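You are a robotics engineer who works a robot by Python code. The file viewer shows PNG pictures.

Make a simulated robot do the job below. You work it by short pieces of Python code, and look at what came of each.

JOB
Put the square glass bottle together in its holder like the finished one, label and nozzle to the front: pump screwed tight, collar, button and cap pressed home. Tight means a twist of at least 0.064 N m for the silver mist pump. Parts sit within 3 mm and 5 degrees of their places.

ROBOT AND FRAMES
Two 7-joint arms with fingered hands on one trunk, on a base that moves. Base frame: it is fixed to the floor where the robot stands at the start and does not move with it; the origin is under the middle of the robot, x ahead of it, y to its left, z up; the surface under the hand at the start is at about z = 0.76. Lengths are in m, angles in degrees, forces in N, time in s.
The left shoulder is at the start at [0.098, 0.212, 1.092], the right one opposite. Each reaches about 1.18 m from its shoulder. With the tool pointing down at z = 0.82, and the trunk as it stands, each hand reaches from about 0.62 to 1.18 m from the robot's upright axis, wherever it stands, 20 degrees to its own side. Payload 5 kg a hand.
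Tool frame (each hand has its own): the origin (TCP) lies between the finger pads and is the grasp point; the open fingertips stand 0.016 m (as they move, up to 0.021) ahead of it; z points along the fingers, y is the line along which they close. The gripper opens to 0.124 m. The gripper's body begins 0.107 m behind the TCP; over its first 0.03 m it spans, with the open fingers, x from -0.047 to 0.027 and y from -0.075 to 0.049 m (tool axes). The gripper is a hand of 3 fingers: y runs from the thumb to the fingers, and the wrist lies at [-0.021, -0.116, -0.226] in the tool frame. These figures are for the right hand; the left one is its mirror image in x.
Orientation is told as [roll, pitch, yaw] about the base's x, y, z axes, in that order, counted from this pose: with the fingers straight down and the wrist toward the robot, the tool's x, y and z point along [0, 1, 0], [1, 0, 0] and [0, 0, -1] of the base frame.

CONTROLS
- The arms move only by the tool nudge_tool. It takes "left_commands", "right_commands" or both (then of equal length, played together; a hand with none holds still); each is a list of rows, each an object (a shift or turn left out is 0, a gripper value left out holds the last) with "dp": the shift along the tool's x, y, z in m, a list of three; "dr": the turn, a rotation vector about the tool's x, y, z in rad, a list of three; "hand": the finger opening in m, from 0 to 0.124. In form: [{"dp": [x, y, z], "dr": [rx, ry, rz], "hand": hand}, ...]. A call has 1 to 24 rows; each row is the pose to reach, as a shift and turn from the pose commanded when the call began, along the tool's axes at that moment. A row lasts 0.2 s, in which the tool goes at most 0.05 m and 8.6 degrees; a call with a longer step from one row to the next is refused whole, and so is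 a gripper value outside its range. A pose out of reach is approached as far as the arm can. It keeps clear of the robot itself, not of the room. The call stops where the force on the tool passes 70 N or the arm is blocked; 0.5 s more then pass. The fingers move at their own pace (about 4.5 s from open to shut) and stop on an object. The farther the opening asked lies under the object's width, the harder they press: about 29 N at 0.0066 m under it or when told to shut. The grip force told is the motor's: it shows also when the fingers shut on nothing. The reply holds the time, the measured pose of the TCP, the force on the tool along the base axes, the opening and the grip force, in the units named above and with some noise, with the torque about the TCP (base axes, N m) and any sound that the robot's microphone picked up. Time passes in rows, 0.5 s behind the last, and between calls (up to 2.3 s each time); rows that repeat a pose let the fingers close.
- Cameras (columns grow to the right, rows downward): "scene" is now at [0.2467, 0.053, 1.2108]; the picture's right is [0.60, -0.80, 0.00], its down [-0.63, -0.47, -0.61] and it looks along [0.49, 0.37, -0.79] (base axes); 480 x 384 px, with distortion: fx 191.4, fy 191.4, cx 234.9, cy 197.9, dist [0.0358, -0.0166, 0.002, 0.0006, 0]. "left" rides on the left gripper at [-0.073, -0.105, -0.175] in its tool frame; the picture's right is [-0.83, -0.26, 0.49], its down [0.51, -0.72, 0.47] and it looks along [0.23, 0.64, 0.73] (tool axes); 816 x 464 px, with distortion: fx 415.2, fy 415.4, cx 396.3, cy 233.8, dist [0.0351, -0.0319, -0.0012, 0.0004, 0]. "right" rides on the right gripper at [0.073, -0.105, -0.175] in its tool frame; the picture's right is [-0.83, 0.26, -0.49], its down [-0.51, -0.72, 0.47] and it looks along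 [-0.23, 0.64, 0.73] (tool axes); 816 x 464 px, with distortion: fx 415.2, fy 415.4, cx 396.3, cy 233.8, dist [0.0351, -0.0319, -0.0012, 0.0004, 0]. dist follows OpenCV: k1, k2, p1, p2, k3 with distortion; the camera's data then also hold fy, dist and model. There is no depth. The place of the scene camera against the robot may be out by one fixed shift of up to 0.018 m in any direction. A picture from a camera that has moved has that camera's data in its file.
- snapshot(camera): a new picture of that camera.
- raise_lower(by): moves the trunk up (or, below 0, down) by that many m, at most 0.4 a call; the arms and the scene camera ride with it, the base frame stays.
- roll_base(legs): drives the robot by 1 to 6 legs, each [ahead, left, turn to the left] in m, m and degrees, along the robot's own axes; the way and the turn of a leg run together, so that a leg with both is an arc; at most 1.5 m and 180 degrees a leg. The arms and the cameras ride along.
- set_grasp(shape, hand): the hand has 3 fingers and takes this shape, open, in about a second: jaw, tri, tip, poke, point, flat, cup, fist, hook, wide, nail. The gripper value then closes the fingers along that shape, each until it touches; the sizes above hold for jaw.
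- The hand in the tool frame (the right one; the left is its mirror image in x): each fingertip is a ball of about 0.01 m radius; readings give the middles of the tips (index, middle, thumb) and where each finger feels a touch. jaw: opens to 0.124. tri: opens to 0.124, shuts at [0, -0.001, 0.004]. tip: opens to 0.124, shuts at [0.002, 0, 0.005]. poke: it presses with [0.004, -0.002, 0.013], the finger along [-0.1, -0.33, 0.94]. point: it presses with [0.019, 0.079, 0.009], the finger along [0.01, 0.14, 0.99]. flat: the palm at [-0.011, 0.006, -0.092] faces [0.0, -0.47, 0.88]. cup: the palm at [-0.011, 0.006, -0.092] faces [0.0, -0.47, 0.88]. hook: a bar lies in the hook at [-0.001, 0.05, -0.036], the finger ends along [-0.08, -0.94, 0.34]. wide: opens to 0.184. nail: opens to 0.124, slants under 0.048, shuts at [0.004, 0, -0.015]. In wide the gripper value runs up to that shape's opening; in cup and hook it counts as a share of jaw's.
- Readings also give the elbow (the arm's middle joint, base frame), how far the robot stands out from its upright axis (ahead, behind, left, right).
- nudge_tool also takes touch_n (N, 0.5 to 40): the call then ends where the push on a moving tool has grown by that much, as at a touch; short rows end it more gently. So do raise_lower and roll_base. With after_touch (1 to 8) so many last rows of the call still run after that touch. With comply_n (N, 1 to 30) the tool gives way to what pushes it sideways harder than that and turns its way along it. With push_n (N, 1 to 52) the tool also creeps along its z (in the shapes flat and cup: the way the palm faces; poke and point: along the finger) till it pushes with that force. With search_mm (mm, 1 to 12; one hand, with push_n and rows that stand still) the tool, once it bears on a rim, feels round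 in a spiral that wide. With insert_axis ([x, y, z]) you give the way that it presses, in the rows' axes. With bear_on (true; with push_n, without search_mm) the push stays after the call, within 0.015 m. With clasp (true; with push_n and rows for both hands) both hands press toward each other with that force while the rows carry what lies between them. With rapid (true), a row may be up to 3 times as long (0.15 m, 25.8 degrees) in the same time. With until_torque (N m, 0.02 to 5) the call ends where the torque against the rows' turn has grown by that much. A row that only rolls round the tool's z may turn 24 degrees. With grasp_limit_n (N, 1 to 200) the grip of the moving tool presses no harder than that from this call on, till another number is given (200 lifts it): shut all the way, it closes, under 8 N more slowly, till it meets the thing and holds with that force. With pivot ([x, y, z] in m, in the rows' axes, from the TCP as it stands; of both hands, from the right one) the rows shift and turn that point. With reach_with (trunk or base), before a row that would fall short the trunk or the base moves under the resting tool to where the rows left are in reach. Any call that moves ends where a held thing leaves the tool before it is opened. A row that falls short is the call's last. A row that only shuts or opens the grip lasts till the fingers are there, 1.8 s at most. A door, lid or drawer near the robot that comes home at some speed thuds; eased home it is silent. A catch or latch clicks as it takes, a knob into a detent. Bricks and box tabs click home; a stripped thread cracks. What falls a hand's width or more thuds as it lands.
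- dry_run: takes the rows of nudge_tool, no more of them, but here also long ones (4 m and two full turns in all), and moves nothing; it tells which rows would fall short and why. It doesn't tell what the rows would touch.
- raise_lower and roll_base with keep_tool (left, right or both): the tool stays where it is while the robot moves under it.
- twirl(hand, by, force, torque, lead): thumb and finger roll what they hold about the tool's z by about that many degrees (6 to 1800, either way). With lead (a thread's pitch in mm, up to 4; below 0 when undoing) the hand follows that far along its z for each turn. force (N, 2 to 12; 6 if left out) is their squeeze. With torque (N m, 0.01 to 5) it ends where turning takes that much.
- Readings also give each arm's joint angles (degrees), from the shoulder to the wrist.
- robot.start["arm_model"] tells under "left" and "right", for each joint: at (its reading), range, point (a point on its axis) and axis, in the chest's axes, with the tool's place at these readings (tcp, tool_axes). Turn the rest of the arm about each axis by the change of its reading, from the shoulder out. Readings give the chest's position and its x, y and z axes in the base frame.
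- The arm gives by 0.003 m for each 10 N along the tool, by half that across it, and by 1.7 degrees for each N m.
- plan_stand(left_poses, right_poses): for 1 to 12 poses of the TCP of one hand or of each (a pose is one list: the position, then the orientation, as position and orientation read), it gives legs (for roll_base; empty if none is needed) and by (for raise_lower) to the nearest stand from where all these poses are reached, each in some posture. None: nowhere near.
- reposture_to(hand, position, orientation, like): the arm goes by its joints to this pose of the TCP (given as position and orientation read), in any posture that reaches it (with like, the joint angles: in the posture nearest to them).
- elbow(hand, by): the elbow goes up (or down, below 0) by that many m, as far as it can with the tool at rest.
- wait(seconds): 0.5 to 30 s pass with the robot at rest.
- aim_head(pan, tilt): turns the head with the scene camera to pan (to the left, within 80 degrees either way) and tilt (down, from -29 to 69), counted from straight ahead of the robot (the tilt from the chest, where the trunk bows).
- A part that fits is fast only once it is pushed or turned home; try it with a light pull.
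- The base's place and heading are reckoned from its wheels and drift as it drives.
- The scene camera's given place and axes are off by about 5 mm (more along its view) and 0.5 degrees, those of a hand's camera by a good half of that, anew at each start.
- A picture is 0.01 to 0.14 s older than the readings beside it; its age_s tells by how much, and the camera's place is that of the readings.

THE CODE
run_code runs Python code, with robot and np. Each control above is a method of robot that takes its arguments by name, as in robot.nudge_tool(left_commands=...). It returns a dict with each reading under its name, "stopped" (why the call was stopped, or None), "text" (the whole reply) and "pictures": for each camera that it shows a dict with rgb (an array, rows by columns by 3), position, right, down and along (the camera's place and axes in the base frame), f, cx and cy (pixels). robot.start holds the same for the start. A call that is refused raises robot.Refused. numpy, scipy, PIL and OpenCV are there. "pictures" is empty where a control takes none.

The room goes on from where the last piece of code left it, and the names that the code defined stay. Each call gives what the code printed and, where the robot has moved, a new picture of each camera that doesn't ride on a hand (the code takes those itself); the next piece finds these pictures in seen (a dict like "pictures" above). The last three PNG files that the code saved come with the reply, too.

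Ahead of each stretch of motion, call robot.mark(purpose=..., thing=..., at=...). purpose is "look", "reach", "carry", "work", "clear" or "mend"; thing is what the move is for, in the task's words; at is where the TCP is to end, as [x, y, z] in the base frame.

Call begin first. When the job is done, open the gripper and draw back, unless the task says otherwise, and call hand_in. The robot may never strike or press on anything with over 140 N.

Request:
begin()

```text
The code runs in /workdir/runs/start0.
t: 0.0
left_position: [0.5439, 0.4666, 1.0441]
left_orientation: [-0.1, -0.1, 0.0]
left_force: [-0.9, -0.7, -0.3]
left_moment: [0.0, 0.03, 0.01]
left_width: 0.1238
left_grip_force: 0.0
left_shape: jaw
left_fingertips: [[-0.0086, 0.0714, 0.0036], [0.0153, 0.0706, 0.0049], [0.0001, -0.0715, 0.0017]]
left_joint angles: [40.3, 76.1, 31.9, 128.4, 79.9, -96.2, 30.4]
left_elbow: [0.1357, 0.6818, 0.9982]
right_position: [0.7847, -0.0238, 1.0806]
right_orientation: [0.0, 0.0, 0.0]
right_force: [-0.1, 1.2, 0.8]
right_moment: [-0.02, 0.01, -0.03]
right_width: 0.1235
right_grip_force: 0.1
right_shape: jaw
right_fingertips: [[0.0093, 0.0712, 0.0049], [-0.0159, 0.0726, 0.0039], [0.0, -0.0723, 0.002]]
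right_joint angles: [112.3, 19.8, -43.8, 102.3, 44.0, -115.2, 51.6]
right_elbow: [0.5492, -0.3504, 1.0071]
trunk travel left (down, up): [-0.281, 0.282]
robot x, y, heading: [-0.0016, 0.0003, -0.1]
stands out: [0.881, 0.296, 0.769, 0.439]
chest position: [0.082, -0.0003, 1.104]
chest axes: [[0.8103, 0.0, -0.5859], [0.0, 1.0, 0.0], [0.5859, 0.0, 0.8103]]
head pan, tilt: [36.9, 52.1]
at 0 s; pictures: scene
```

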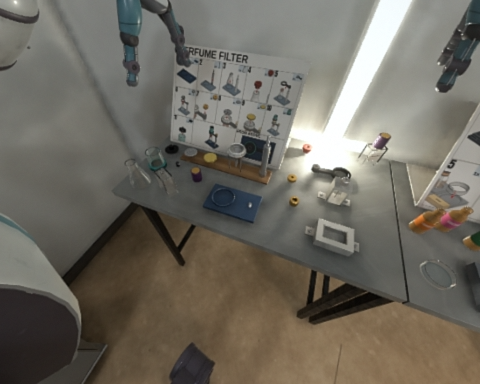

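```python
import cv2, numpy as np, json
from PIL import Image
print(robot.start.keys())
for k,v in robot.start.items():
    if k not in ('pictures','text'): print(k, v)
def save(p, name, sc=1, box=None):
    im = p['rgb'] if isinstance(p,dict) else p
    im = np.asarray(im).astype(np.uint8)
    if box: im = im[box[1]:box[3], box[0]:box[2]]
    if sc!=1: im = cv2.resize(im, None, fx=sc, fy=sc, interpolation=cv2.INTER_CUBIC)
    Image.fromarray(im).save(name)
s0 = robot.start['pictures']['scene']
print({k:v for k,v in s0.items() if k!='rgb'})
save(s0,'s0.png',3)
l0 = robot.snapshot(camera='left'); print(l0['text'])
r0 = robot.snapshot(camera='right'); print(r0['text'])
l0=l0['pictures']['left']; r0=r0['pictures']['right']
save(l0,'l0.png',1.5); save(r0,'r0.png',1.5)
```

```text
dict_keys(['stopped', 'text', 't', 'left_position', 'left_orientation', 'left_force', 'left_moment', 'left_width', 'left_grip_force', 'left_shape', 'left_fingertips', 'left_joint angles', 'left_elbow', 'right_position', 'right_orientation', 'right_force', 'right_moment', 'right_width', 'right_grip_force', 'right_shape', 'right_fingertips', 'right_joint angles', 'right_elbow', 'trunk travel left (down, up)', 'robot x, y, heading', 'stands out', 'chest position', 'chest axes', 'head pan, tilt', 'pictures', 'arm_model'])
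stopped None
t 0.0
left_position [0.5439, 0.4666, 1.0441]
left_orientation [-0.1, -0.1, 0.0]
left_force [-0.9, -0.7, -0.3]
left_moment [0.0, 0.03, 0.01]
left_width 0.1238
left_grip_force 0.0
left_shape jaw
left_fingertips [[-0.0086, 0.0714, 0.0036], [0.0153, 0.0706, 0.0049], [0.0001, -0.0715, 0.0017]]
left_joint angles [40.3, 76.1, 31.9, 128.4, 79.9, -96.2, 30.4]
left_elbow [0.1357, 0.6818, 0.9982]
right_position [0.7847, -0.0238, 1.0806]
right_orientation [0.0, 0.0, 0.0]
right_force [-0.1, 1.2, 0.8]
right_moment [-0.02, 0.01, -0.03]
right_width 0.1235
right_grip_force 0.1
right_shape jaw
right_fingertips [[0.0093, 0.0712, 0.0049], [-0.0159, 0.0726, 0.0039], [0.0, -0.0723, 0.002]]
right_joint angles [112.3, 19.8, -43.8, 102.3, 44.0, -115.2, 51.6]
right_elbow [0.5492, -0.3504, 1.0071]
trunk travel left (down, up) [-0.281, 0.282]
robot x, y, heading [-0.0016, 0.0003, -0.1]
stands out [0.881, 0.296, 0.769, 0.439]
chest position [0.082, -0.0003, 1.104]
chest axes [[0.8103, 0.0, -0.5859], [0.0, 1.0, 0.0], [0.5859, 0.0, 0.8103]]
head pan, tilt [36.9, 52.1]
arm_model {'left': {'at': [40.3, 76.07, 31.93, 128.39, 79.95, -96.15, 30.41], 'range': [[-66.0, 170.0], [-23.0, 147.0], [-147.0, 147.0], [2.0, 144.0], [-164.0, 164.0], [-115.0, 115.0], [-172.0, 172.0]], 'point': [[0.02, 0.1279, 0.0], [0.02, 0.2117, 0.0], [0.0423, 0.351, -0.0264], [0.1058, 0.6806, -0.0541], [0.1385, 0.6397, 0.082], [0.1836, 0.4887, 0.3376], [0.2362, 0.4887, 0.3214]], 'axis': [[0.0, -1.0, 0.0], [0.7626, 0.0, 0.6469], [-0.1557, -0.9706, 0.1836], [0.9362, -0.2043, -0.2861], [-0.1503, 0.503, -0.8511], [-0.1495, -0.8626, -0.4833], [-0.9555, 0.0004, 0.2949]], 'slides': [False, False, False, False, False, False, False], 'tcp': [0.4095, 0.4672, 0.2226], 'tool_axes': [[0.0002, 1.0, -0.0004], [0.8106, 0.0, 0.5856], [0.5856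, -0.0005, -0.8106]]}, 'right': {'at': [112.27, 19.84, -43.83, 102.34, 44.01, -115.17, 51.56], 'range': [[-66.0, 170.0], [-23.0, 147.0], [-147.0, 147.0], [2.0, 144.0], [-164.0, 164.0], [-115.0, 115.0], [-172.0, 172.0]], 'point': [[0.02, -0.128, 0.0], [0.02, -0.2117, 0.0], [0.1449, -0.2604, 0.0512], [0.4344, -0.3507, 0.1977], [0.4305, -0.2574, 0.3097], [0.3583, -0.0445, 0.5088], [0.4108, -0.0445, 0.4926]], 'axis': [[0.0, -1.0, 0.0], [0.379, 0.0, -0.9254], [0.8705, -0.3393, 0.3565], [-0.489, -0.6785, 0.5481], [-0.2406, 0.7089, 0.6629], [0.2308, -0.6216, 0.7485], [0.9556, 0.0001, -0.2946]], 'slides': [False, False, False, False, False, False, False], 'tcp': [0.5842, -0.0232, 0.3939], 'tool_axes': [[-0.0001, 1.0, -0.0001], [0.8104, 0.0001, 0.5859], [0.5859, 0.0, -0.8104]]}}
{'position': array([0.2467, 0.053 , 1.2108]), 'right': array([ 0.601 , -0.7992,  0.    ]), 'down': array([-0.6308, -0.4744, -0.614 ]), 'along': array([ 0.4907,  0.369 , -0.7893]), 'f': 191.4, 'cx': 234.9, 'cy': 197.9, 'fy': 191.4, 'dist': array([ 0.0358, -0.0166,  0.002 ,  0.0006,  0.    ]), 'model': 'radial', 'age_s': 0.034}
taken
taken
at 0 s; pictures: s0.png, l0.png, r0.png
```

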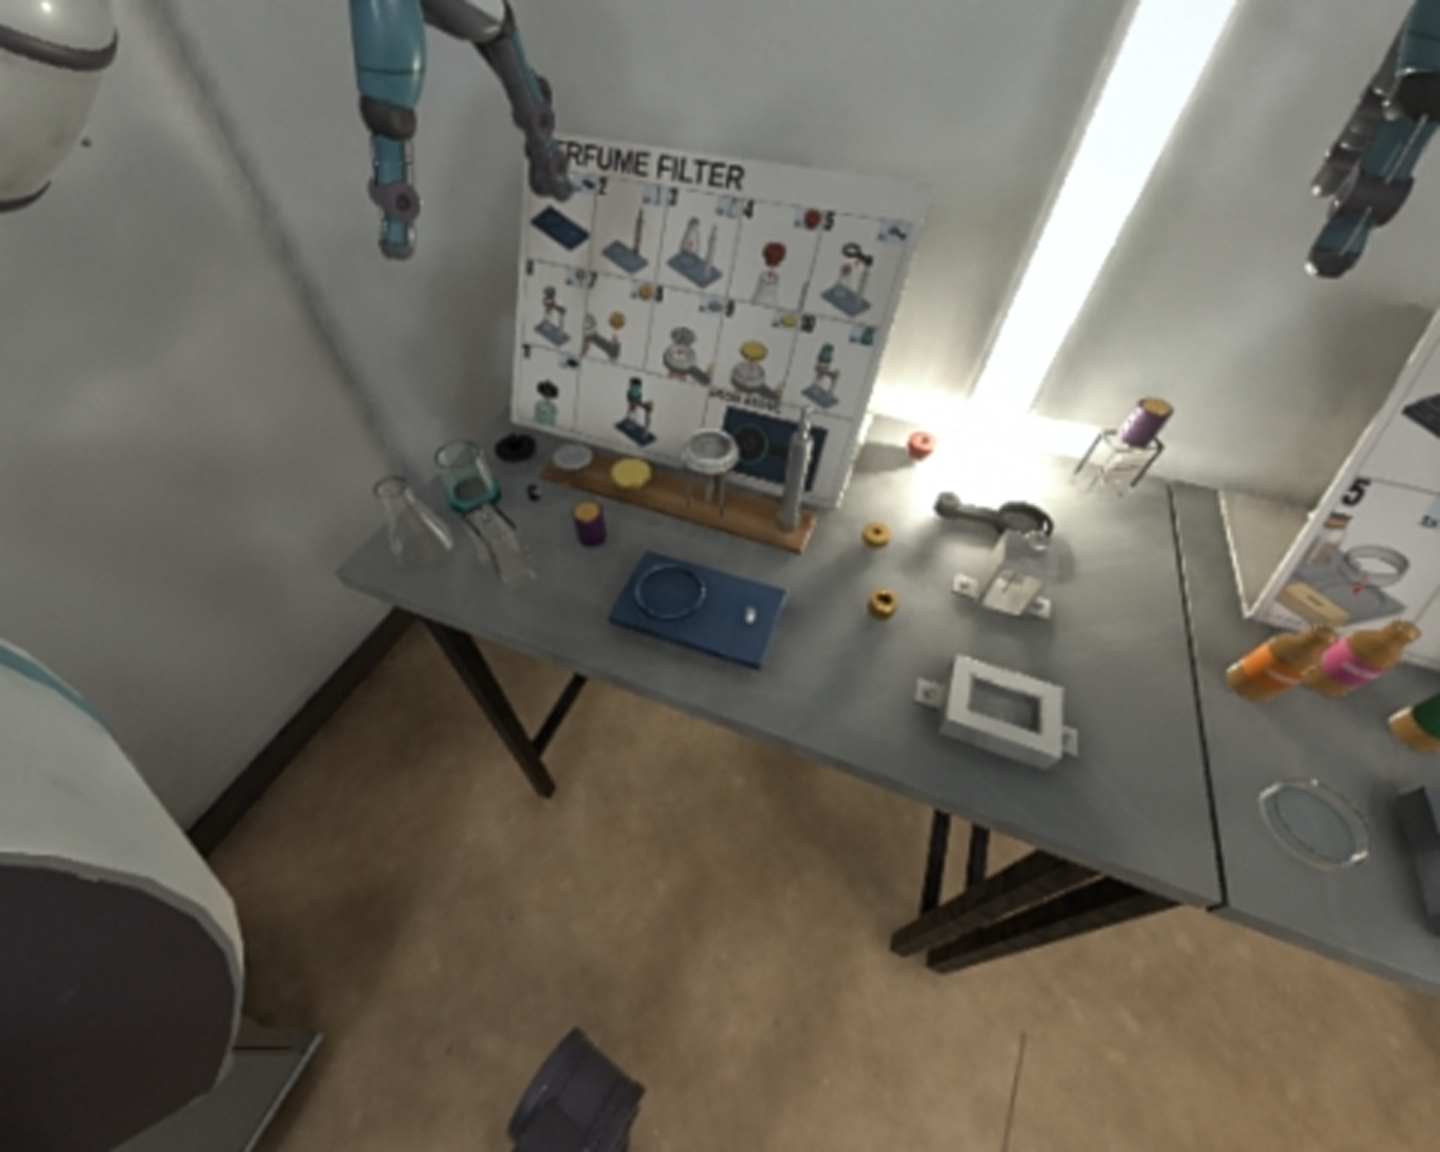

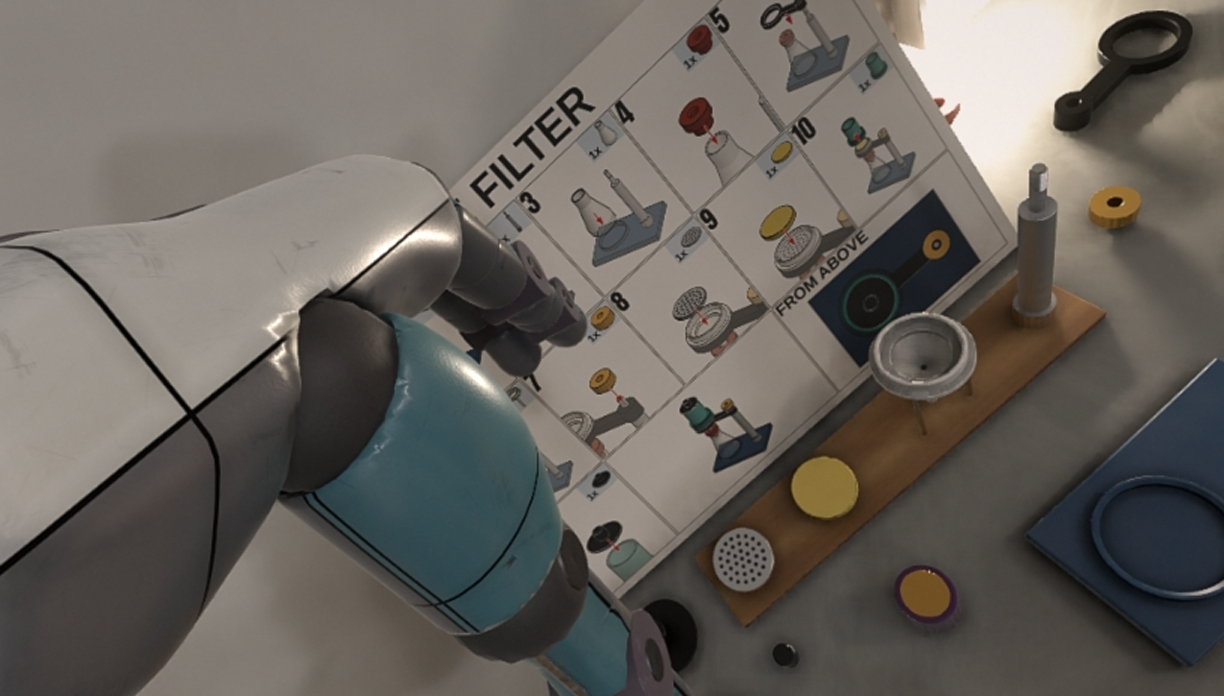

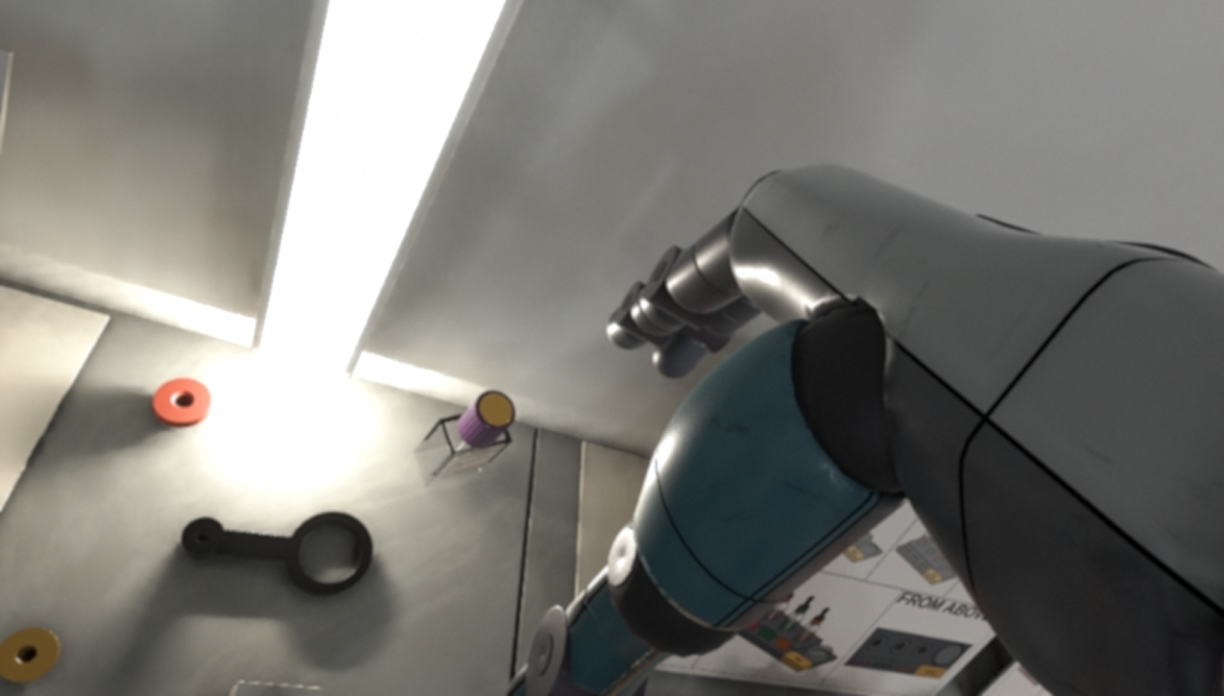

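```python
def K(p): return np.array([[p['f'],0,p['cx']],[0,p.get('fy',p['f']),p['cy']],[0,0,1.]])
def ray(p,u,v):
    n = cv2.undistortPointsIter(np.array([[[u,v]]],float),K(p),np.array(p['dist'],float),None,None,(3,50,1e-9))[0,0]
    d = n[0]*np.array(p['right'])+n[1]*np.array(p['down'])+np.array(p['along'])
    return np.array(p['position'],float), d/np.linalg.norm(d)
def onz(p,u,v,z):
    o,d = ray(p,u,v); return o+d*(z-o[2])/d[2]
def proj(p,X):
    X=np.atleast_2d(np.array(X,float))-np.array(p['position'])
    R=np.array([p['right'],p['down'],p['along']])
    c=X@R.T
    uv,_=cv2.projectPoints(c,np.zeros(3),np.zeros(3),K(p),np.array(p['dist'],float))
    return uv[:,0,:]
def tri(*obs):
    A=np.zeros((3,3));b=np.zeros(3);rs=[]
    for p,u,v in obs:
        o,d=ray(p,u,v);M=np.eye(3)-np.outer(d,d);A+=M;b+=M@o;rs.append((o,M))
    X=np.linalg.solve(A,b)
    return X,[round(float(np.linalg.norm(M@(X-o))),4) for o,M in rs]
np.set_printoptions(precision=4,suppress=True)
S=lambda u,v:(s0,(u+.5)/3-.5,(v+.5)/3-.5)
L=lambda u,v:(l0,(u+.5)/1.5-.5,(v+.5)/1.5-.5)
R_=lambda u,v:(r0,(u+.5)/1.5-.5,(v+.5)/1.5-.5)
print('cap top',tri(S(587,513),L(925,593)))
print('button',tri(S(533,491),L(784,653)))
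print('yellow disk',tri(S(630,471),L(824,486)))
print('sieve',tri(S(572,457),L(743,559)))
print('nut',tri(S(877,532),L(1115,203),R_(28,654)))
print('stopper',tri(S(922,440),R_(181,399)))
print('fin cap top',tri(S(1155,407),R_(495,409)))
print('arm hole',tri(S(946,500),L(1071,103),R_(201,535)))
print('board corner',tri(S(803,550),L(1105,313)))
for n,uv in dict(holderFL=(940,730),holderFR=(1045,768),lugL=(929,693),lugR=(1068,742),collar=(882,607),standL=(965,585),standR=(1040,607),bottle=(513,570),tblc=(337,573),tblf=(1222,905),tblb=(1170,482),flask=(420,550),fin=(1110,475)).items():
    print(n,onz(*S(*uv),0.76))
ims=[robot.snapshot(camera='scene')['pictures']['scene']['rgb'].astype(float) for i in range(8)]
sm=np.mean(ims,0)
save(sm,'a.png',9,(105,125,225,215)); save(sm,'b.png',8,(275,120,405,270))
```

```text
cap top (array([0.5119, 0.3936, 0.8113]), [0.0055, 0.0055])
button (array([0.5171, 0.4847, 0.7866]), [0.0057, 0.0057])
yellow disk (array([0.5941, 0.4118, 0.8006]), [0.0053, 0.0053])
sieve (array([0.5755, 0.4819, 0.7973]), [0.0054, 0.0054])
nut (array([0.6945, 0.152 , 0.776 ]), [0.0118, 0.0044, 0.0085])
stopper (array([0.8638, 0.1815, 0.7735]), [0.0091, 0.0091])
fin cap top (array([ 0.9225, -0.0084,  0.8669]), [0.0074, 0.0074])
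arm hole (array([0.7852, 0.1142, 0.7776]), [0.0123, 0.0051, 0.0081])
board corner (array([0.6226, 0.2091, 0.781 ]), [0.0034, 0.0034])
holderFL [0.5303 0.0216 0.76  ]
holderFR [ 0.55   -0.0571  0.76  ]
lugL [0.5574 0.0429 0.76  ]
lugR [ 0.5835 -0.0651  0.76  ]
collar [0.6182 0.1173 0.76  ]
standL [0.693  0.0639 0.76  ]
standR [ 0.7098 -0.0037  0.76  ]
bottle [0.4339 0.4412 0.76  ]
tblc [0.3249 0.5798 0.76  ]
tblf [ 0.525  -0.1833  0.76  ]
tblb [ 0.9808 -0.0641  0.76  ]
flask [0.3943 0.5399 0.76  ]
fin [ 0.9531 -0.0066  0.76  ]
at 0 s; pictures: a.png, b.png
```

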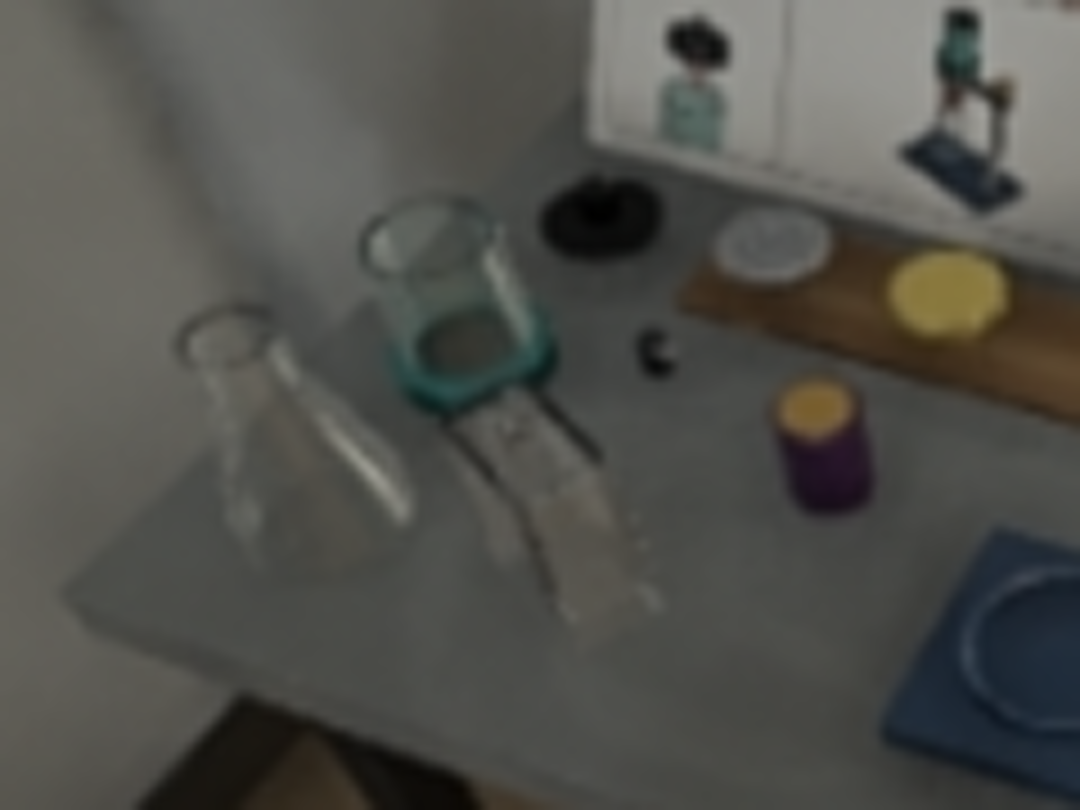

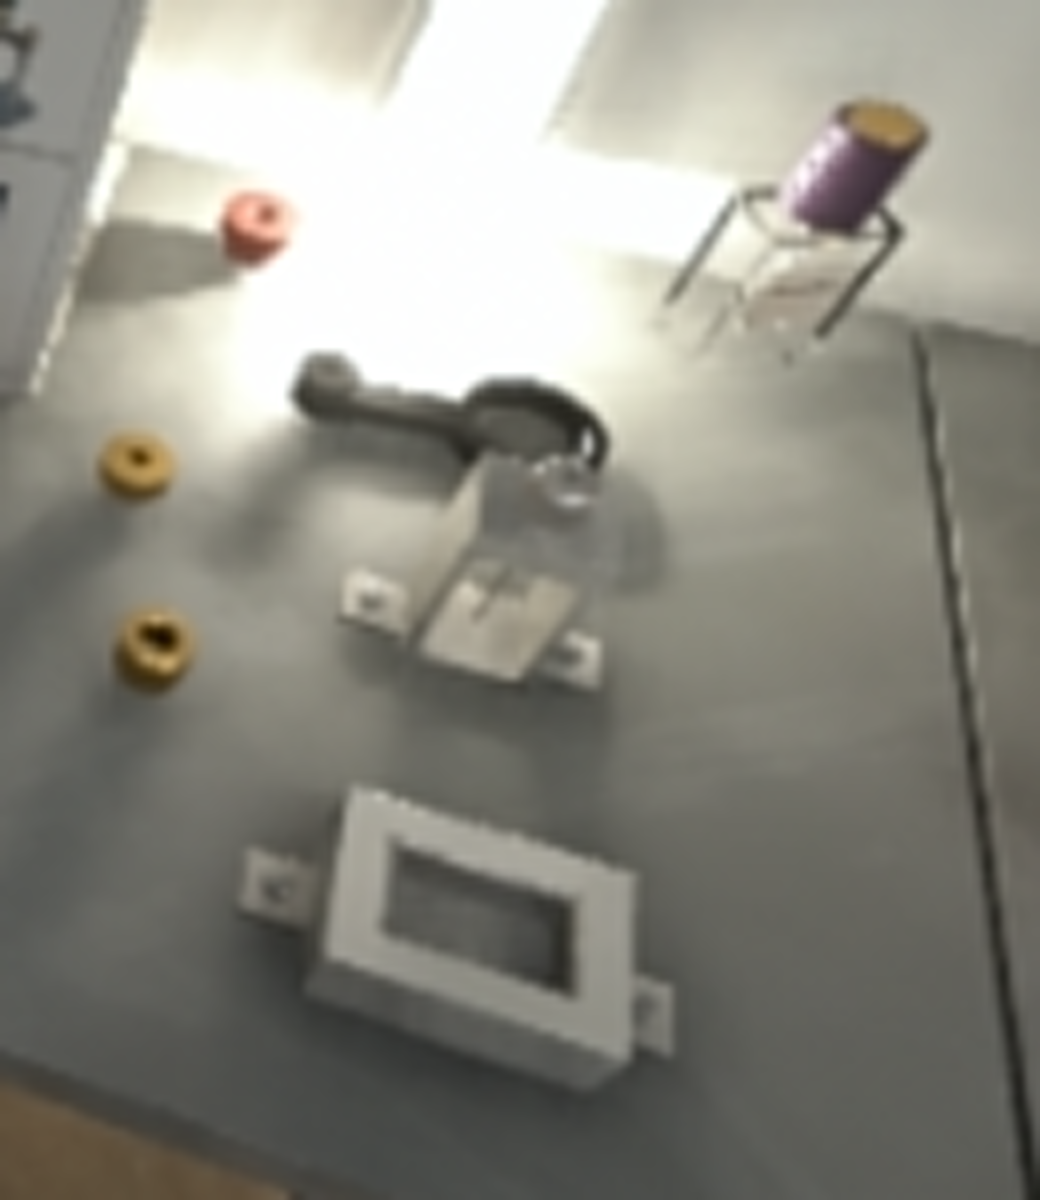

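```python
for n,uv in dict(bb1=(210,857),bb2=(415,620),leg1=(548,797),leg2=(905,952),gray=(320,1037)).items():
    print(n,onz(*S(*uv),0.0))
for n,uv in dict(postL=(513,423),postR=(838,512),tblBL=(505,405),post2=(1250,615)).items():
    print(n,onz(*S(*uv),0.765))
print('post 5',tri(S(829,222),L(720,20)))
print('post 10',tri(S(808,325),L(803,130)))
print('post 3',tri(S(673,198),L(533,203)))
print('post top',tri(S(806,410),L(1038,166)))
Lp=[[0.43,0.45,0.82,0,0,15],[0.57,-0.01,0.82,0,0,15],[0.57,-0.01,0.95,0,0,15],[0.52,0.485,0.77,0,0,15],[0.51,0.39,0.79,0,0,15]]
Rp=[[0.70,0.03,0.85,0,0,15],[0.70,0.03,0.97,0,0,15],[0.57,-0.01,0.97,0,0,15],[0.57,-0.01,0.85,0,0,15],[0.615,0.115,0.77,0,0,15]]
print(robot.plan_stand(left_poses=Lp,right_poses=Rp))
print(robot.plan_stand(left_poses=Lp))
print(robot.plan_stand(right_poses=Rp))
import inspect
print([m for m in dir(robot) if not m.startswith('_')])
```

```text
bb1 [-0.0949  1.0032  0.    ]
bb2 [0.4862 1.1663 0.    ]
leg1 [0.3751 0.5611 0.    ]
leg2 [ 0.5692 -0.1483  0.    ]
gray [-0.1204  0.5739  0.    ]
postL [0.598  0.6245 0.765 ]
postR [0.7043 0.2142 0.765 ]
tblBL [0.6181 0.6625 0.765 ]
post2 [ 0.8129 -0.1613  0.765 ]
post 5 (array([0.7941, 0.3215, 1.0025]), [0.0024, 0.0024])
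post 10 (array([0.7566, 0.3077, 0.9273]), [0.0035, 0.0035])
post 3 (array([0.7468, 0.467 , 1.0056]), [0.0025, 0.0025])
post top (array([0.644 , 0.2398, 0.9219]), [0.0053, 0.0053])
{'stopped': None, 'text': 'legs: []\nby: 0.1', 'legs': [], 'by': 0.1, 'pictures': {}}
{'stopped': None, 'text': 'legs: []\nby: 0.1', 'legs': [], 'by': 0.1, 'pictures': {}}
{'stopped': None, 'text': 'legs: []\nby: 0.0', 'legs': [], 'by': 0.0, 'pictures': {}}
['Refused', 'start']
at 0 s; pictures: scene
```

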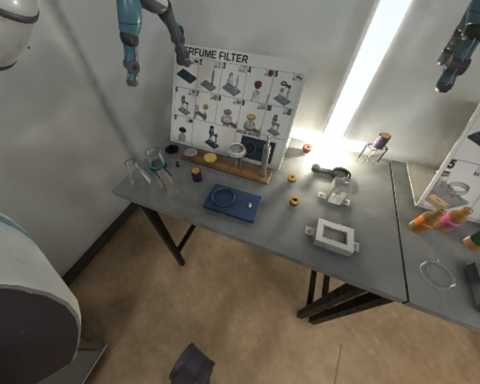

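```python
from scipy.spatial.transform import Rotation as Rot
from scipy.optimize import least_squares, minimize
AM=robot.start['arm_model']
R0=np.array([[0,1,0],[1,0,0],[0,0,-1.]]).T
def Rof(o): return Rot.from_euler('xyz',o,degrees=True).as_matrix()@R0
def oof(R): return Rot.from_matrix(R@R0.T).as_euler('xyz',degrees=True)
def rod(a,t):
    a=np.array(a,float);a/=np.linalg.norm(a);Kx=np.array([[0,-a[2],a[1]],[a[2],0,-a[0]],[-a[1],a[0],0]])
    return np.eye(3)+np.sin(t)*Kx+(1-np.cos(t))*Kx@Kx
def fk(h,q):
    m=AM[h];R=np.eye(3);t=np.zeros(3);pts=[]
    for i in range(7):
        p=np.array(m['point'][i]);pts.append(R@p+t)
        Ri=rod(m['axis'][i],np.radians(q[i]-m['at'][i]))
        t=R@(p-Ri@p)+t;R=R@Ri
    return R@np.array(m['tcp'])+t,R@np.array(m['tool_axes']).T,np.array(pts)
Cp=np.array(robot.start['chest position']);CR=np.array(robot.start['chest axes']).T
for h in ('left','right'):
    p,R,pts=fk(h,AM[h]['at']);print(CR@p+Cp,oof(CR@R));print(pts@CR.T+Cp)
def ik(h,P,o,base=(0,0,0),dz=0,q0=None,Cp_=None,CR_=None):
    Rb=rod([0,0,1],np.radians(base[2]))
    cp=Rb@((Cp if Cp_ is None else Cp_)+[0,0,dz])+[base[0],base[1],0];cr=Rb@(CR if CR_ is None else CR_)
    Pc=cr.T@(np.array(P)-cp);Rc=cr.T@Rof(o)
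    rg=np.array(AM[h]['range']);q0=np.array(AM[h]['at'] if q0 is None else q0,float)
    def res(q):
        p,R,_=fk(h,q)
        mg=np.minimum(q-rg[:,0],rg[:,1]-q)
        return np.r_[(p-Pc)*1000,Rot.from_matrix(R@Rc.T).as_rotvec()*300,np.maximum(0,25-mg)*0.05,(q-q0)*0.002]
    s=least_squares(res,q0);q=s.x
    mg=np.minimum(q-rg[:,0],rg[:,1]-q)
    return q.round(0),round(mg.min(),1),round(np.linalg.norm(s.fun[:6]),2),(cr@fk(h,q)[2][3]+cp).round(2)
for base in [(0,0,0),(-0.15,0,0),(-0.2,0,15)]:
    print(base)
    for P in Lp: print(' L',P,*ik('left',P[:3],P[3:],base))
    for P in Rp: print(' R',P,*ik('right',P[:3],P[3:],base))
```

```text
[0.5442 0.4669 1.0444] [-0.027   0.024   0.0021]
[[0.0982 0.1276 1.0923]
 [0.0982 0.2114 1.0923]
 [0.1008 0.3507 1.0578]
 [0.136  0.6803 0.9982]
 [0.2423 0.6394 1.0893]
 [0.4286 0.4884 1.27  ]
 [0.4617 0.4884 1.226 ]]
[ 0.7862 -0.0235  1.0809] [-0.0006  0.0034  0.0069]
[[ 0.0982 -0.1283  1.0923]
 [ 0.0982 -0.212   1.0923]
 [ 0.2294 -0.2607  1.0606]
 [ 0.5498 -0.351   1.0097]
 [ 0.6123 -0.2577  1.1027]
 [ 0.6704 -0.0448  1.3064]
 [ 0.7035 -0.0448  1.2625]]
(0, 0, 0)
 L [0.43, 0.45, 0.82, 0, 0, 15] [  1.  49.  47. 149.  51. -90.  36.] -5.0 0.01 [-0.05  0.59  0.84]
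 L [0.57, -0.01, 0.82, 0, 0, 15] [ 142.   26. -112.  134.   59.  -91.  126.] 9.8 0.01 [0.53 0.39 1.2 ]
 L [0.57, -0.01, 0.95, 0, 0, 15] [ 149.   29. -100.  133.   73.  -95.  118.] 10.6 0.01 [0.5  0.41 1.26]
 L [0.52, 0.485, 0.77, 0, 0, 15] [ 13.  51.  31. 136.  44. -85.  32.] 8.3 0.01 [0.02 0.59 0.81]
 L [0.51, 0.39, 0.79, 0, 0, 15] [ 19.  59.  18. 145.  41. -90.  50.] -0.8 0.01 [0.06 0.63 0.86]
 R [0.7, 0.03, 0.85, 0, 0, 15] [105.  32. -69. 119.  45. -90.  62.] 24.9 0.0 [ 0.5  -0.44  0.96]
 R [0.7, 0.03, 0.97, 0, 0, 15] [123.  33. -73. 117.  60. -90.  65.] 24.8 0.0 [ 0.52 -0.44  1.08]
 R [0.57, -0.01, 0.97, 0, 0, 15] [132.  41. -80. 137.  67. -90.  79.] 7.5 0.01 [ 0.48 -0.5   1.14]
 R [0.57, -0.01, 0.85, 0, 0, 15] [115.  41. -82. 138.  49. -90.  79.] 5.7 0.01 [ 0.48 -0.5   1.03]
 R [0.615, 0.115, 0.77, 0, 0, 15] [108.  24. -86. 123.  38. -90.  80.] 21.2 0.0 [ 0.53 -0.38  0.96]
(-0.15, 0, 0)
 L [0.43, 0.45, 0.82, 0, 0, 15] [ 28.  63.  16. 133.  47. -88.  44.] 10.9 0.01 [-0.05  0.64  0.88]
 L [0.57, -0.01, 0.82, 0, 0, 15] [128.  29. -98. 115.  52. -91. 103.] 24.4 0.0 [0.38 0.41 1.1 ]
 L [0.57, -0.01, 0.95, 0, 0, 15] [142.  29. -98. 114.  67. -91. 100.] 24.5 0.0 [0.37 0.41 1.21]
 L [0.52, 0.485, 0.77, 0, 0, 15] [ 42.  59.   2. 118.  42. -82.  37.] 25.7 0.0 [0.01 0.62 0.85]
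 L [0.51, 0.39, 0.79, 0, 0, 15] [ 51.  57. -10. 126.  39. -90.  47.] 17.8 0.0 [0.05 0.61 0.85]
 R [0.7, 0.03, 0.85, 0, 0, 15] [ 97.  20. -52.  95.  38. -88.  39.] 26.6 0.0 [ 0.36 -0.35  0.89]
 R [0.7, 0.03, 0.97, 0, 0, 15] [113.  23. -59.  94.  51. -90.  44.] 24.9 0.0 [ 0.39 -0.37  1.01]
 R [0.57, -0.01, 0.97, 0, 0, 15] [119.  36. -69. 116.  60. -90.  59.] 24.9 0.0 [ 0.35 -0.47  1.06]
 R [0.57, -0.01, 0.85, 0, 0, 15] [100.  34. -62. 118.  45. -90.  55.] 24.9 0.0 [ 0.33 -0.46  0.93]
 R [0.615, 0.115, 0.77, 0, 0, 15] [ 92.  17. -60. 103.  30. -90.  50.] 25.4 0.0 [ 0.35 -0.32  0.84]
(-0.2, 0, 15)
 L [0.43, 0.45, 0.82, 0, 0, 15] [ 73.  50. -30. 121.  42. -90.  42.] 23.5 0.0 [-0.04  0.63  0.86]
 L [0.57, -0.01, 0.82, 0, 0, 15] [118.   9. -87.  97.  46. -90.  87.] 24.5 0.0 [0.29 0.39 1.03]
 L [0.57, -0.01, 0.95, 0, 0, 15] [133.   9. -88.  97.  60. -90.  87.] 24.6 0.0 [0.29 0.39 1.15]
 L [0.52, 0.485, 0.77, 0, 0, 15] [ 71.  35. -21. 104.  32. -88.  26.] 26.7 0.0 [0.02 0.55 0.79]
 L [0.51, 0.39, 0.79, 0, 0, 15] [ 79.  39. -38. 112.  35. -90.  43.] 24.8 0.0 [0.04 0.58 0.83]
 R [0.7, 0.03, 0.85, 0, 0, 15] [ 93.  37. -43.  97.  40. -87.  38.] 27.6 0.0 [ 0.35 -0.35  0.9 ]
 R [0.7, 0.03, 0.97, 0, 0, 15] [109.  40. -53.  96.  52. -90.  42.] 24.9 0.0 [ 0.38 -0.36  1.  ]
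 R [0.57, -0.01, 0.97, 0, 0, 15] [114.  54. -62. 118.  60. -90.  57.] 24.8 0.0 [ 0.34 -0.46  1.05]
 R [0.57, -0.01, 0.85, 0, 0, 15] [ 90.  50. -47. 119.  45. -90.  52.] 24.7 0.0 [ 0.31 -0.45  0.92]
 R [0.615, 0.115, 0.77, 0, 0, 15] [ 88.  33. -51. 105.  32. -88.  50.] 26.5 0.0 [ 0.34 -0.32  0.85]
at 0 s; pictures: none, as the robot has not moved
```

```python
g=np.clip(255*(sm/255)**0.6,0,255)
save(g,'a.png',4,(0,200,260,384))
for z in (0,0.1,0.2,0.3):
    print(z,onz(*S(320,1037),z),onz(*S(243,1025),z),onz(*S(245,1150),z),onz(*S(578,1030),z),onz(*S(643,1090),z))
save(np.clip(255*(r0['rgb']/255)**1.0,0,255),'b.png',8,(260,240,370,335))
save(np.clip(255*(l0['rgb']/255)**0.6,0,255),'c.png',6,(490,360,660,464))
```

```text
0 [-0.1204  0.5739  0.    ] [-0.1888  0.6915  0.    ] [-0.2657  0.5392  0.    ] [0.1401 0.2388 0.    ] [0.1484 0.1035 0.    ]
0.1 [-0.0901  0.5308  0.1   ] [-0.1528  0.6388  0.1   ] [-0.2234  0.499   0.1   ] [0.1489 0.2235 0.1   ] [0.1565 0.0993 0.1   ]
0.2 [-0.0598  0.4878  0.2   ] [-0.1169  0.5861  0.2   ] [-0.1811  0.4589  0.2   ] [0.1577 0.2081 0.2   ] [0.1646 0.0952 0.2   ]
0.3 [-0.0295  0.4448  0.3   ] [-0.0809  0.5333  0.3   ] [-0.1388  0.4187  0.3   ] [0.1665 0.1928 0.3   ] [0.1727 0.091  0.3   ]
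at 0 s; pictures: a.png, b.png, c.png
```

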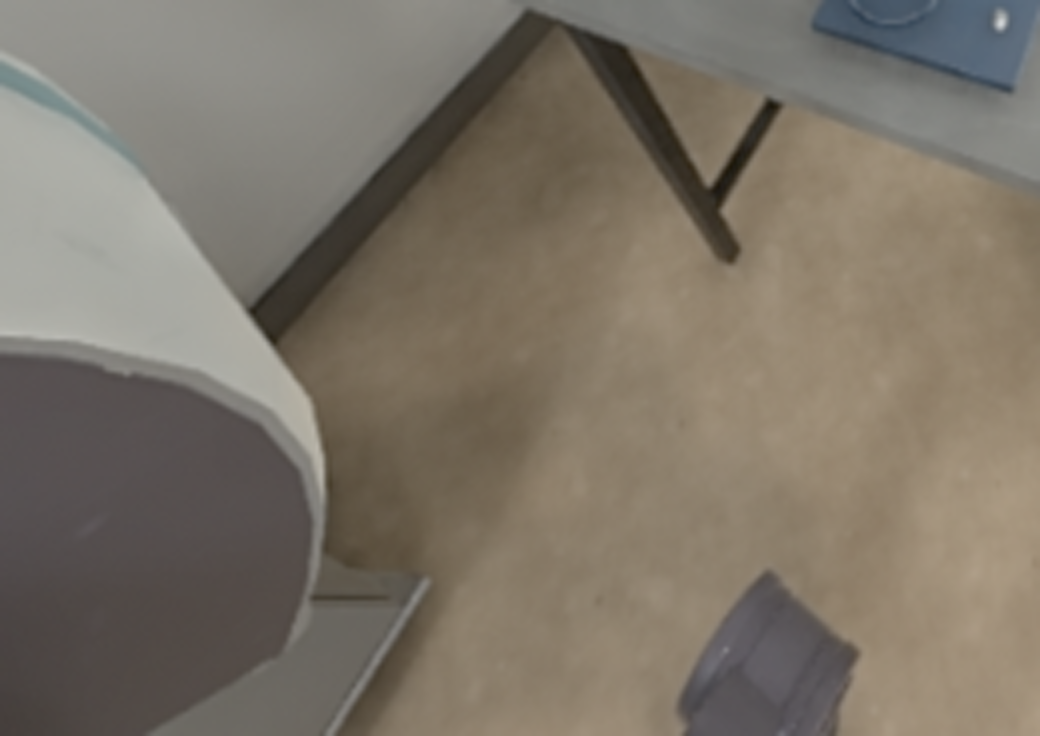

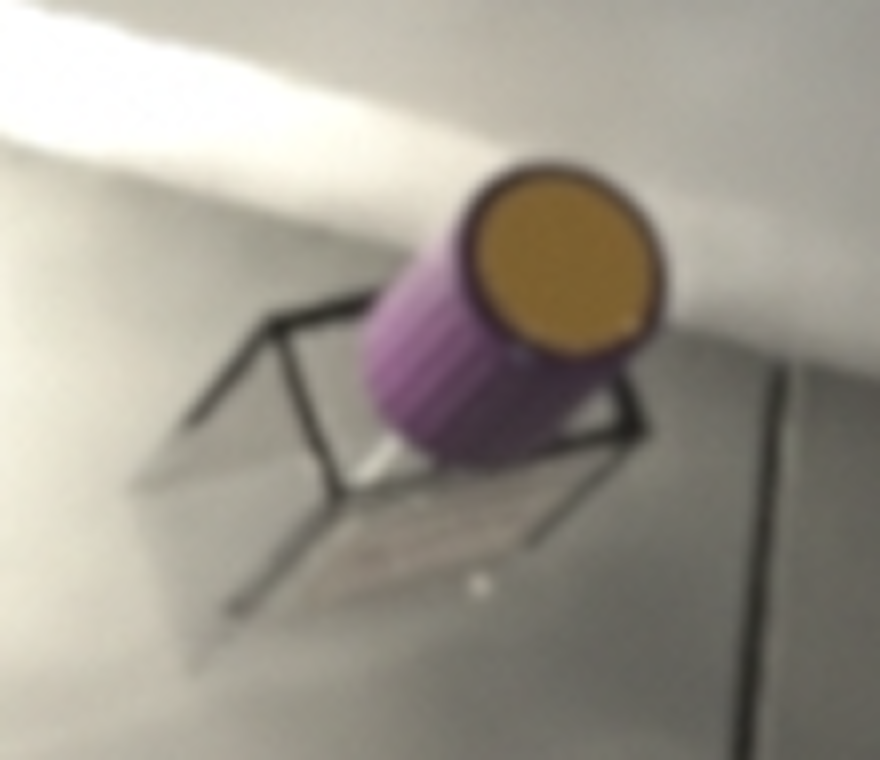

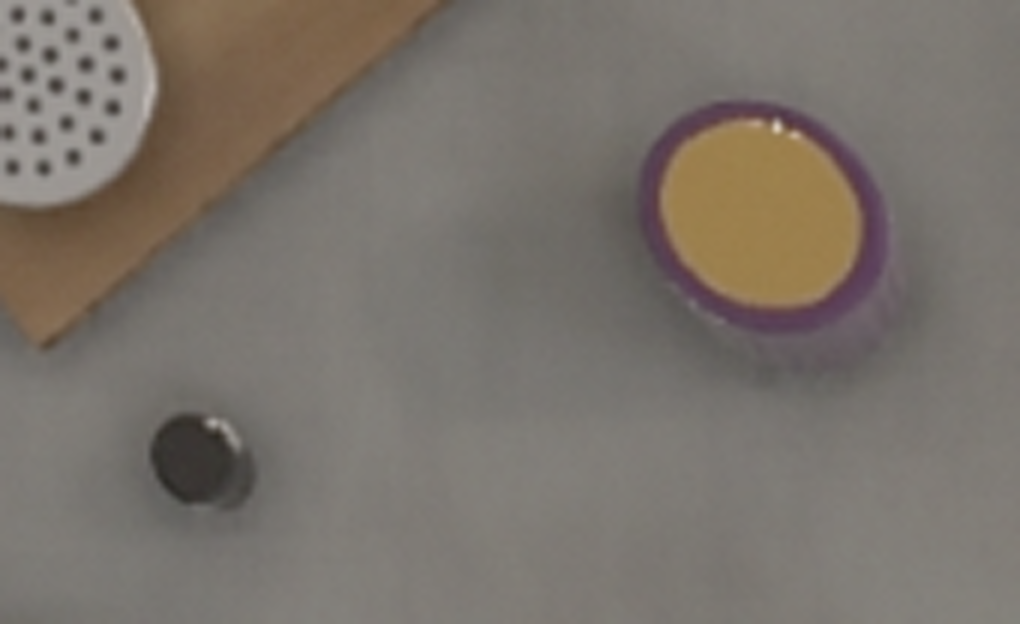

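```python
ST=dict(robot.start)
def upd(r,show=True):
    global ST
    ST.update({k:v for k,v in r.items() if k!='pictures'})
    if show: print(r['text'])
    return r
def snap(c,n=4):
    ps=[robot.snapshot(camera=c)['pictures'][c] for i in range(n)]
    p=dict(ps[-1]);p['rgb']=np.mean([q['rgb'].astype(float) for q in ps],0)
    for k in ('position','right','down','along'): p[k]=np.mean([q[k] for q in ps],0)
    return p
def gam(p,g=0.7): return np.clip(255*((p['rgb'] if isinstance(p,dict) else p)/255.)**g,0,255)
robot.mark(purpose='reach',thing='square glass bottle',at=[0.25,0.52,1.04])
r=upd(robot.roll_base(legs=[[-0.19,-0.03,12]]))
l1=snap('left');r1=snap('right');s1=snap('scene')
save(gam(l1),'l.png',1.5);save(r1,'r.png',1.5);save(s1,'s.png',3)
```

```text
t: 2.2
left_position: [0.2548, 0.5234, 1.0447]
left_orientation: [0.1, 0.0, 12.2]
left_force: [1.1, -0.4, -0.9]
left_moment: [-0.03, 0.0, 0.01]
left_width: 0.1238
left_grip_force: 0.1
left_shape: jaw
left_fingertips: [[-0.0086, 0.0714, 0.0036], [0.0155, 0.0723, 0.0052], [0.0001, -0.0715, 0.0017]]
left_joint angles: [40.3, 76.1, 31.9, 128.4, 79.9, -96.2, 30.4]
left_elbow: [-0.1919, 0.6455, 1.0004]
right_position: [0.5953, 0.0953, 1.0793]
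right_orientation: [0.0, 0.0, 12.3]
right_force: [0.5, 0.3, -0.5]
right_moment: [0.01, -0.01, -0.02]
right_width: 0.1235
right_grip_force: 0.1
right_shape: jaw
right_fingertips: [[0.0093, 0.0712, 0.0049], [-0.0159, 0.0726, 0.0039], [0.0, -0.0723, 0.002]]
right_joint angles: [112.3, 19.8, -43.8, 102.3, 44.0, -115.2, 51.6]
right_elbow: [0.4323, -0.2718, 1.0076]
trunk travel left (down, up): [-0.281, 0.282]
robot x, y, heading: [-0.1791, -0.0489, 12.2]
stands out: [0.882, 0.296, 0.769, 0.439]
chest position: [-0.0973, -0.0305, 1.1033]
chest axes: [[0.7915, 0.1717, -0.5866], [-0.2119, 0.9773, 0.0], [0.5733, 0.1243, 0.8099]]
head pan, tilt: [36.9, 52.1]
at 2 s; pictures: scene, l.png, r.png, s.png
```

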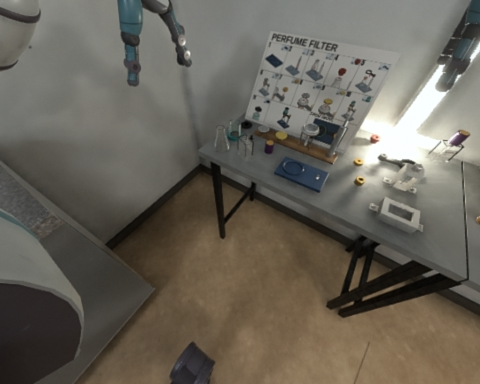

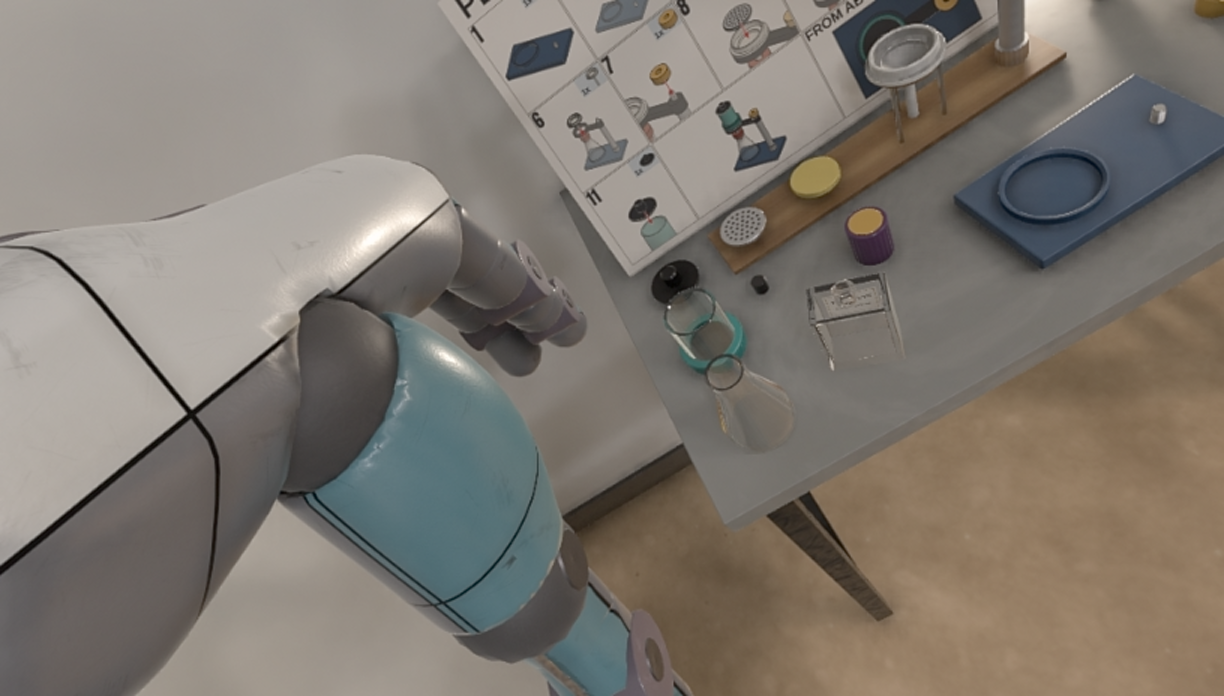

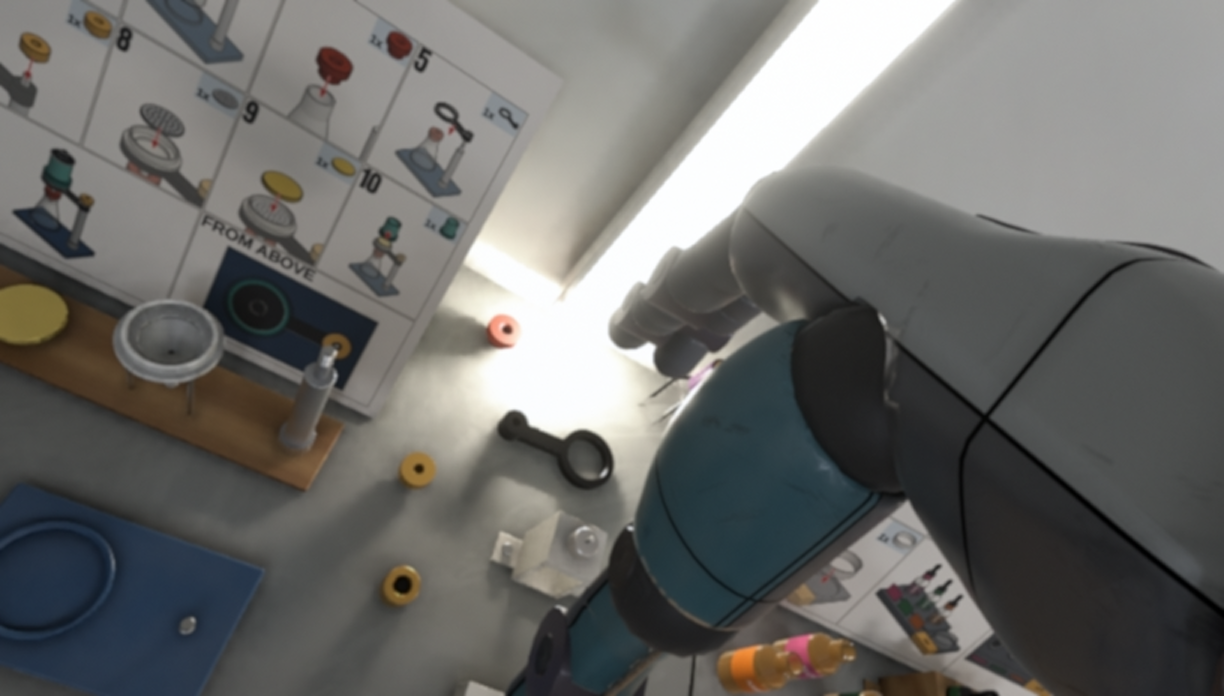

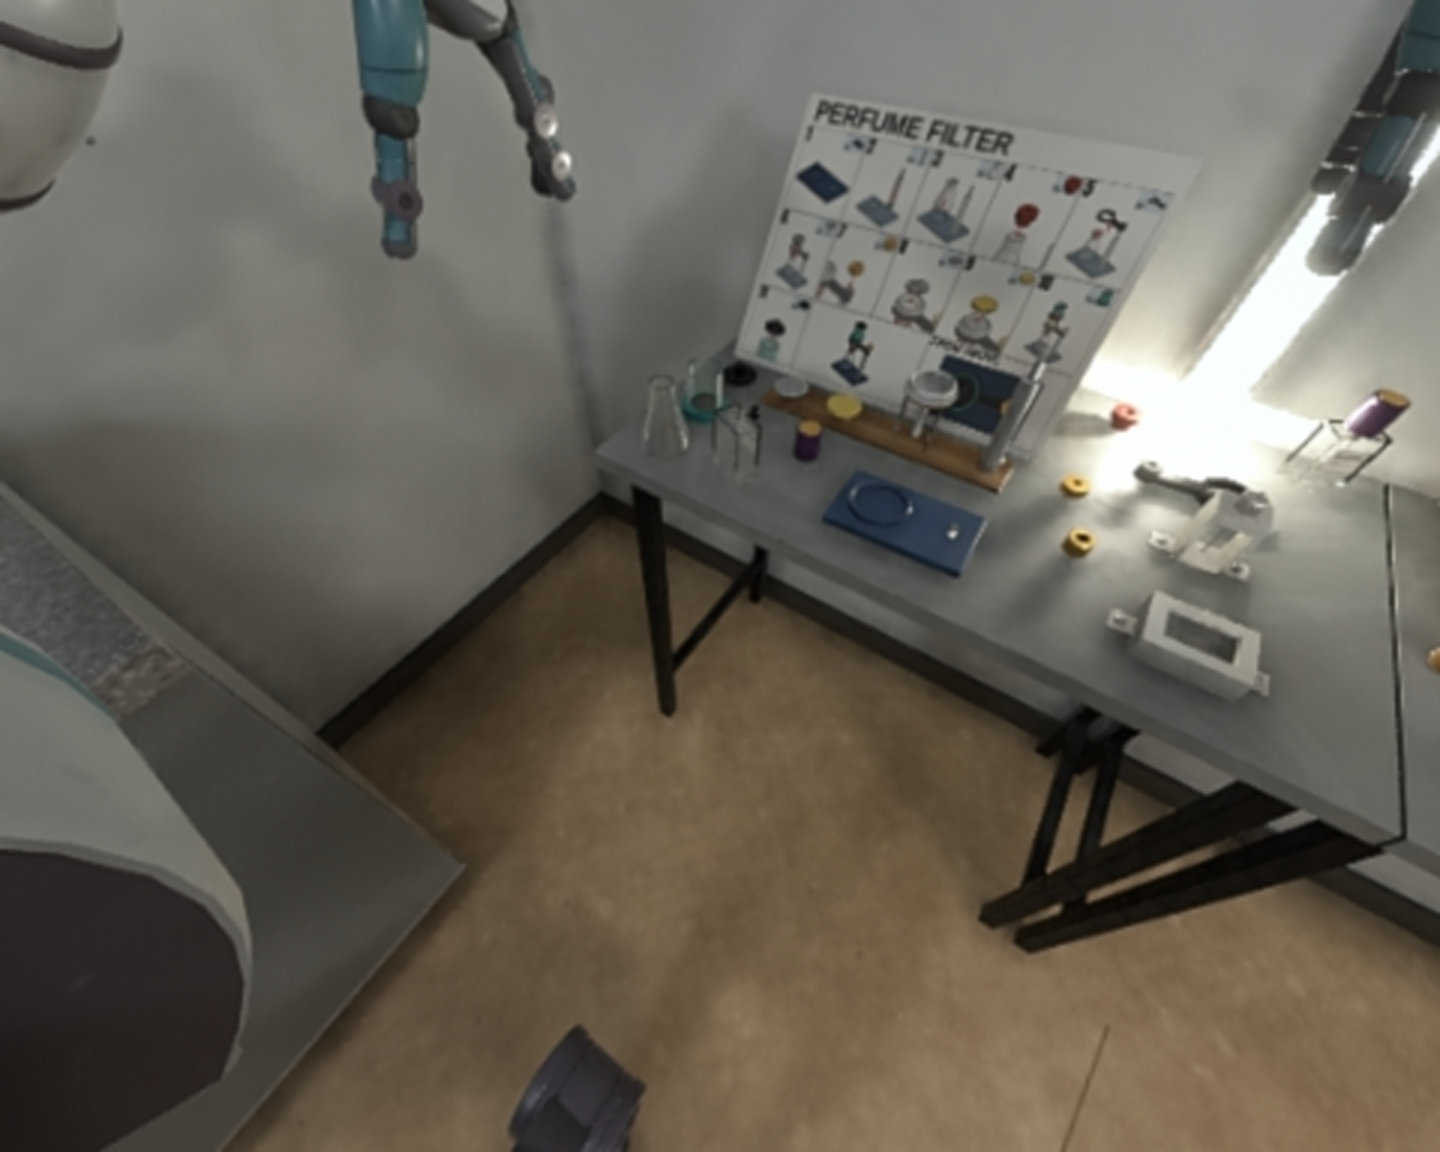

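```python
def U(p,u,v,sc,box=(0,0)): return (p,(u+.5)/sc-.5+box[0],(v+.5)/sc-.5+box[1])
print('bin',tri(S(320,1037),U(s1,465,866,3)))
l1=snap('left',16);r1=snap('right',16)
save(gam(l1,0.8),'a.png',9,(485,125,625,260))
save(r1,'b.png',7,(240,290,430,420))
s1=snap('scene',16)
save(gam(s1,0.7),'c.png',14,(205,110,285,170))
```

```text
bin (array([-0.1198,  0.5715,  0.0015]), [0.0016, 0.0016])
at 2 s; pictures: a.png, b.png, c.png
```

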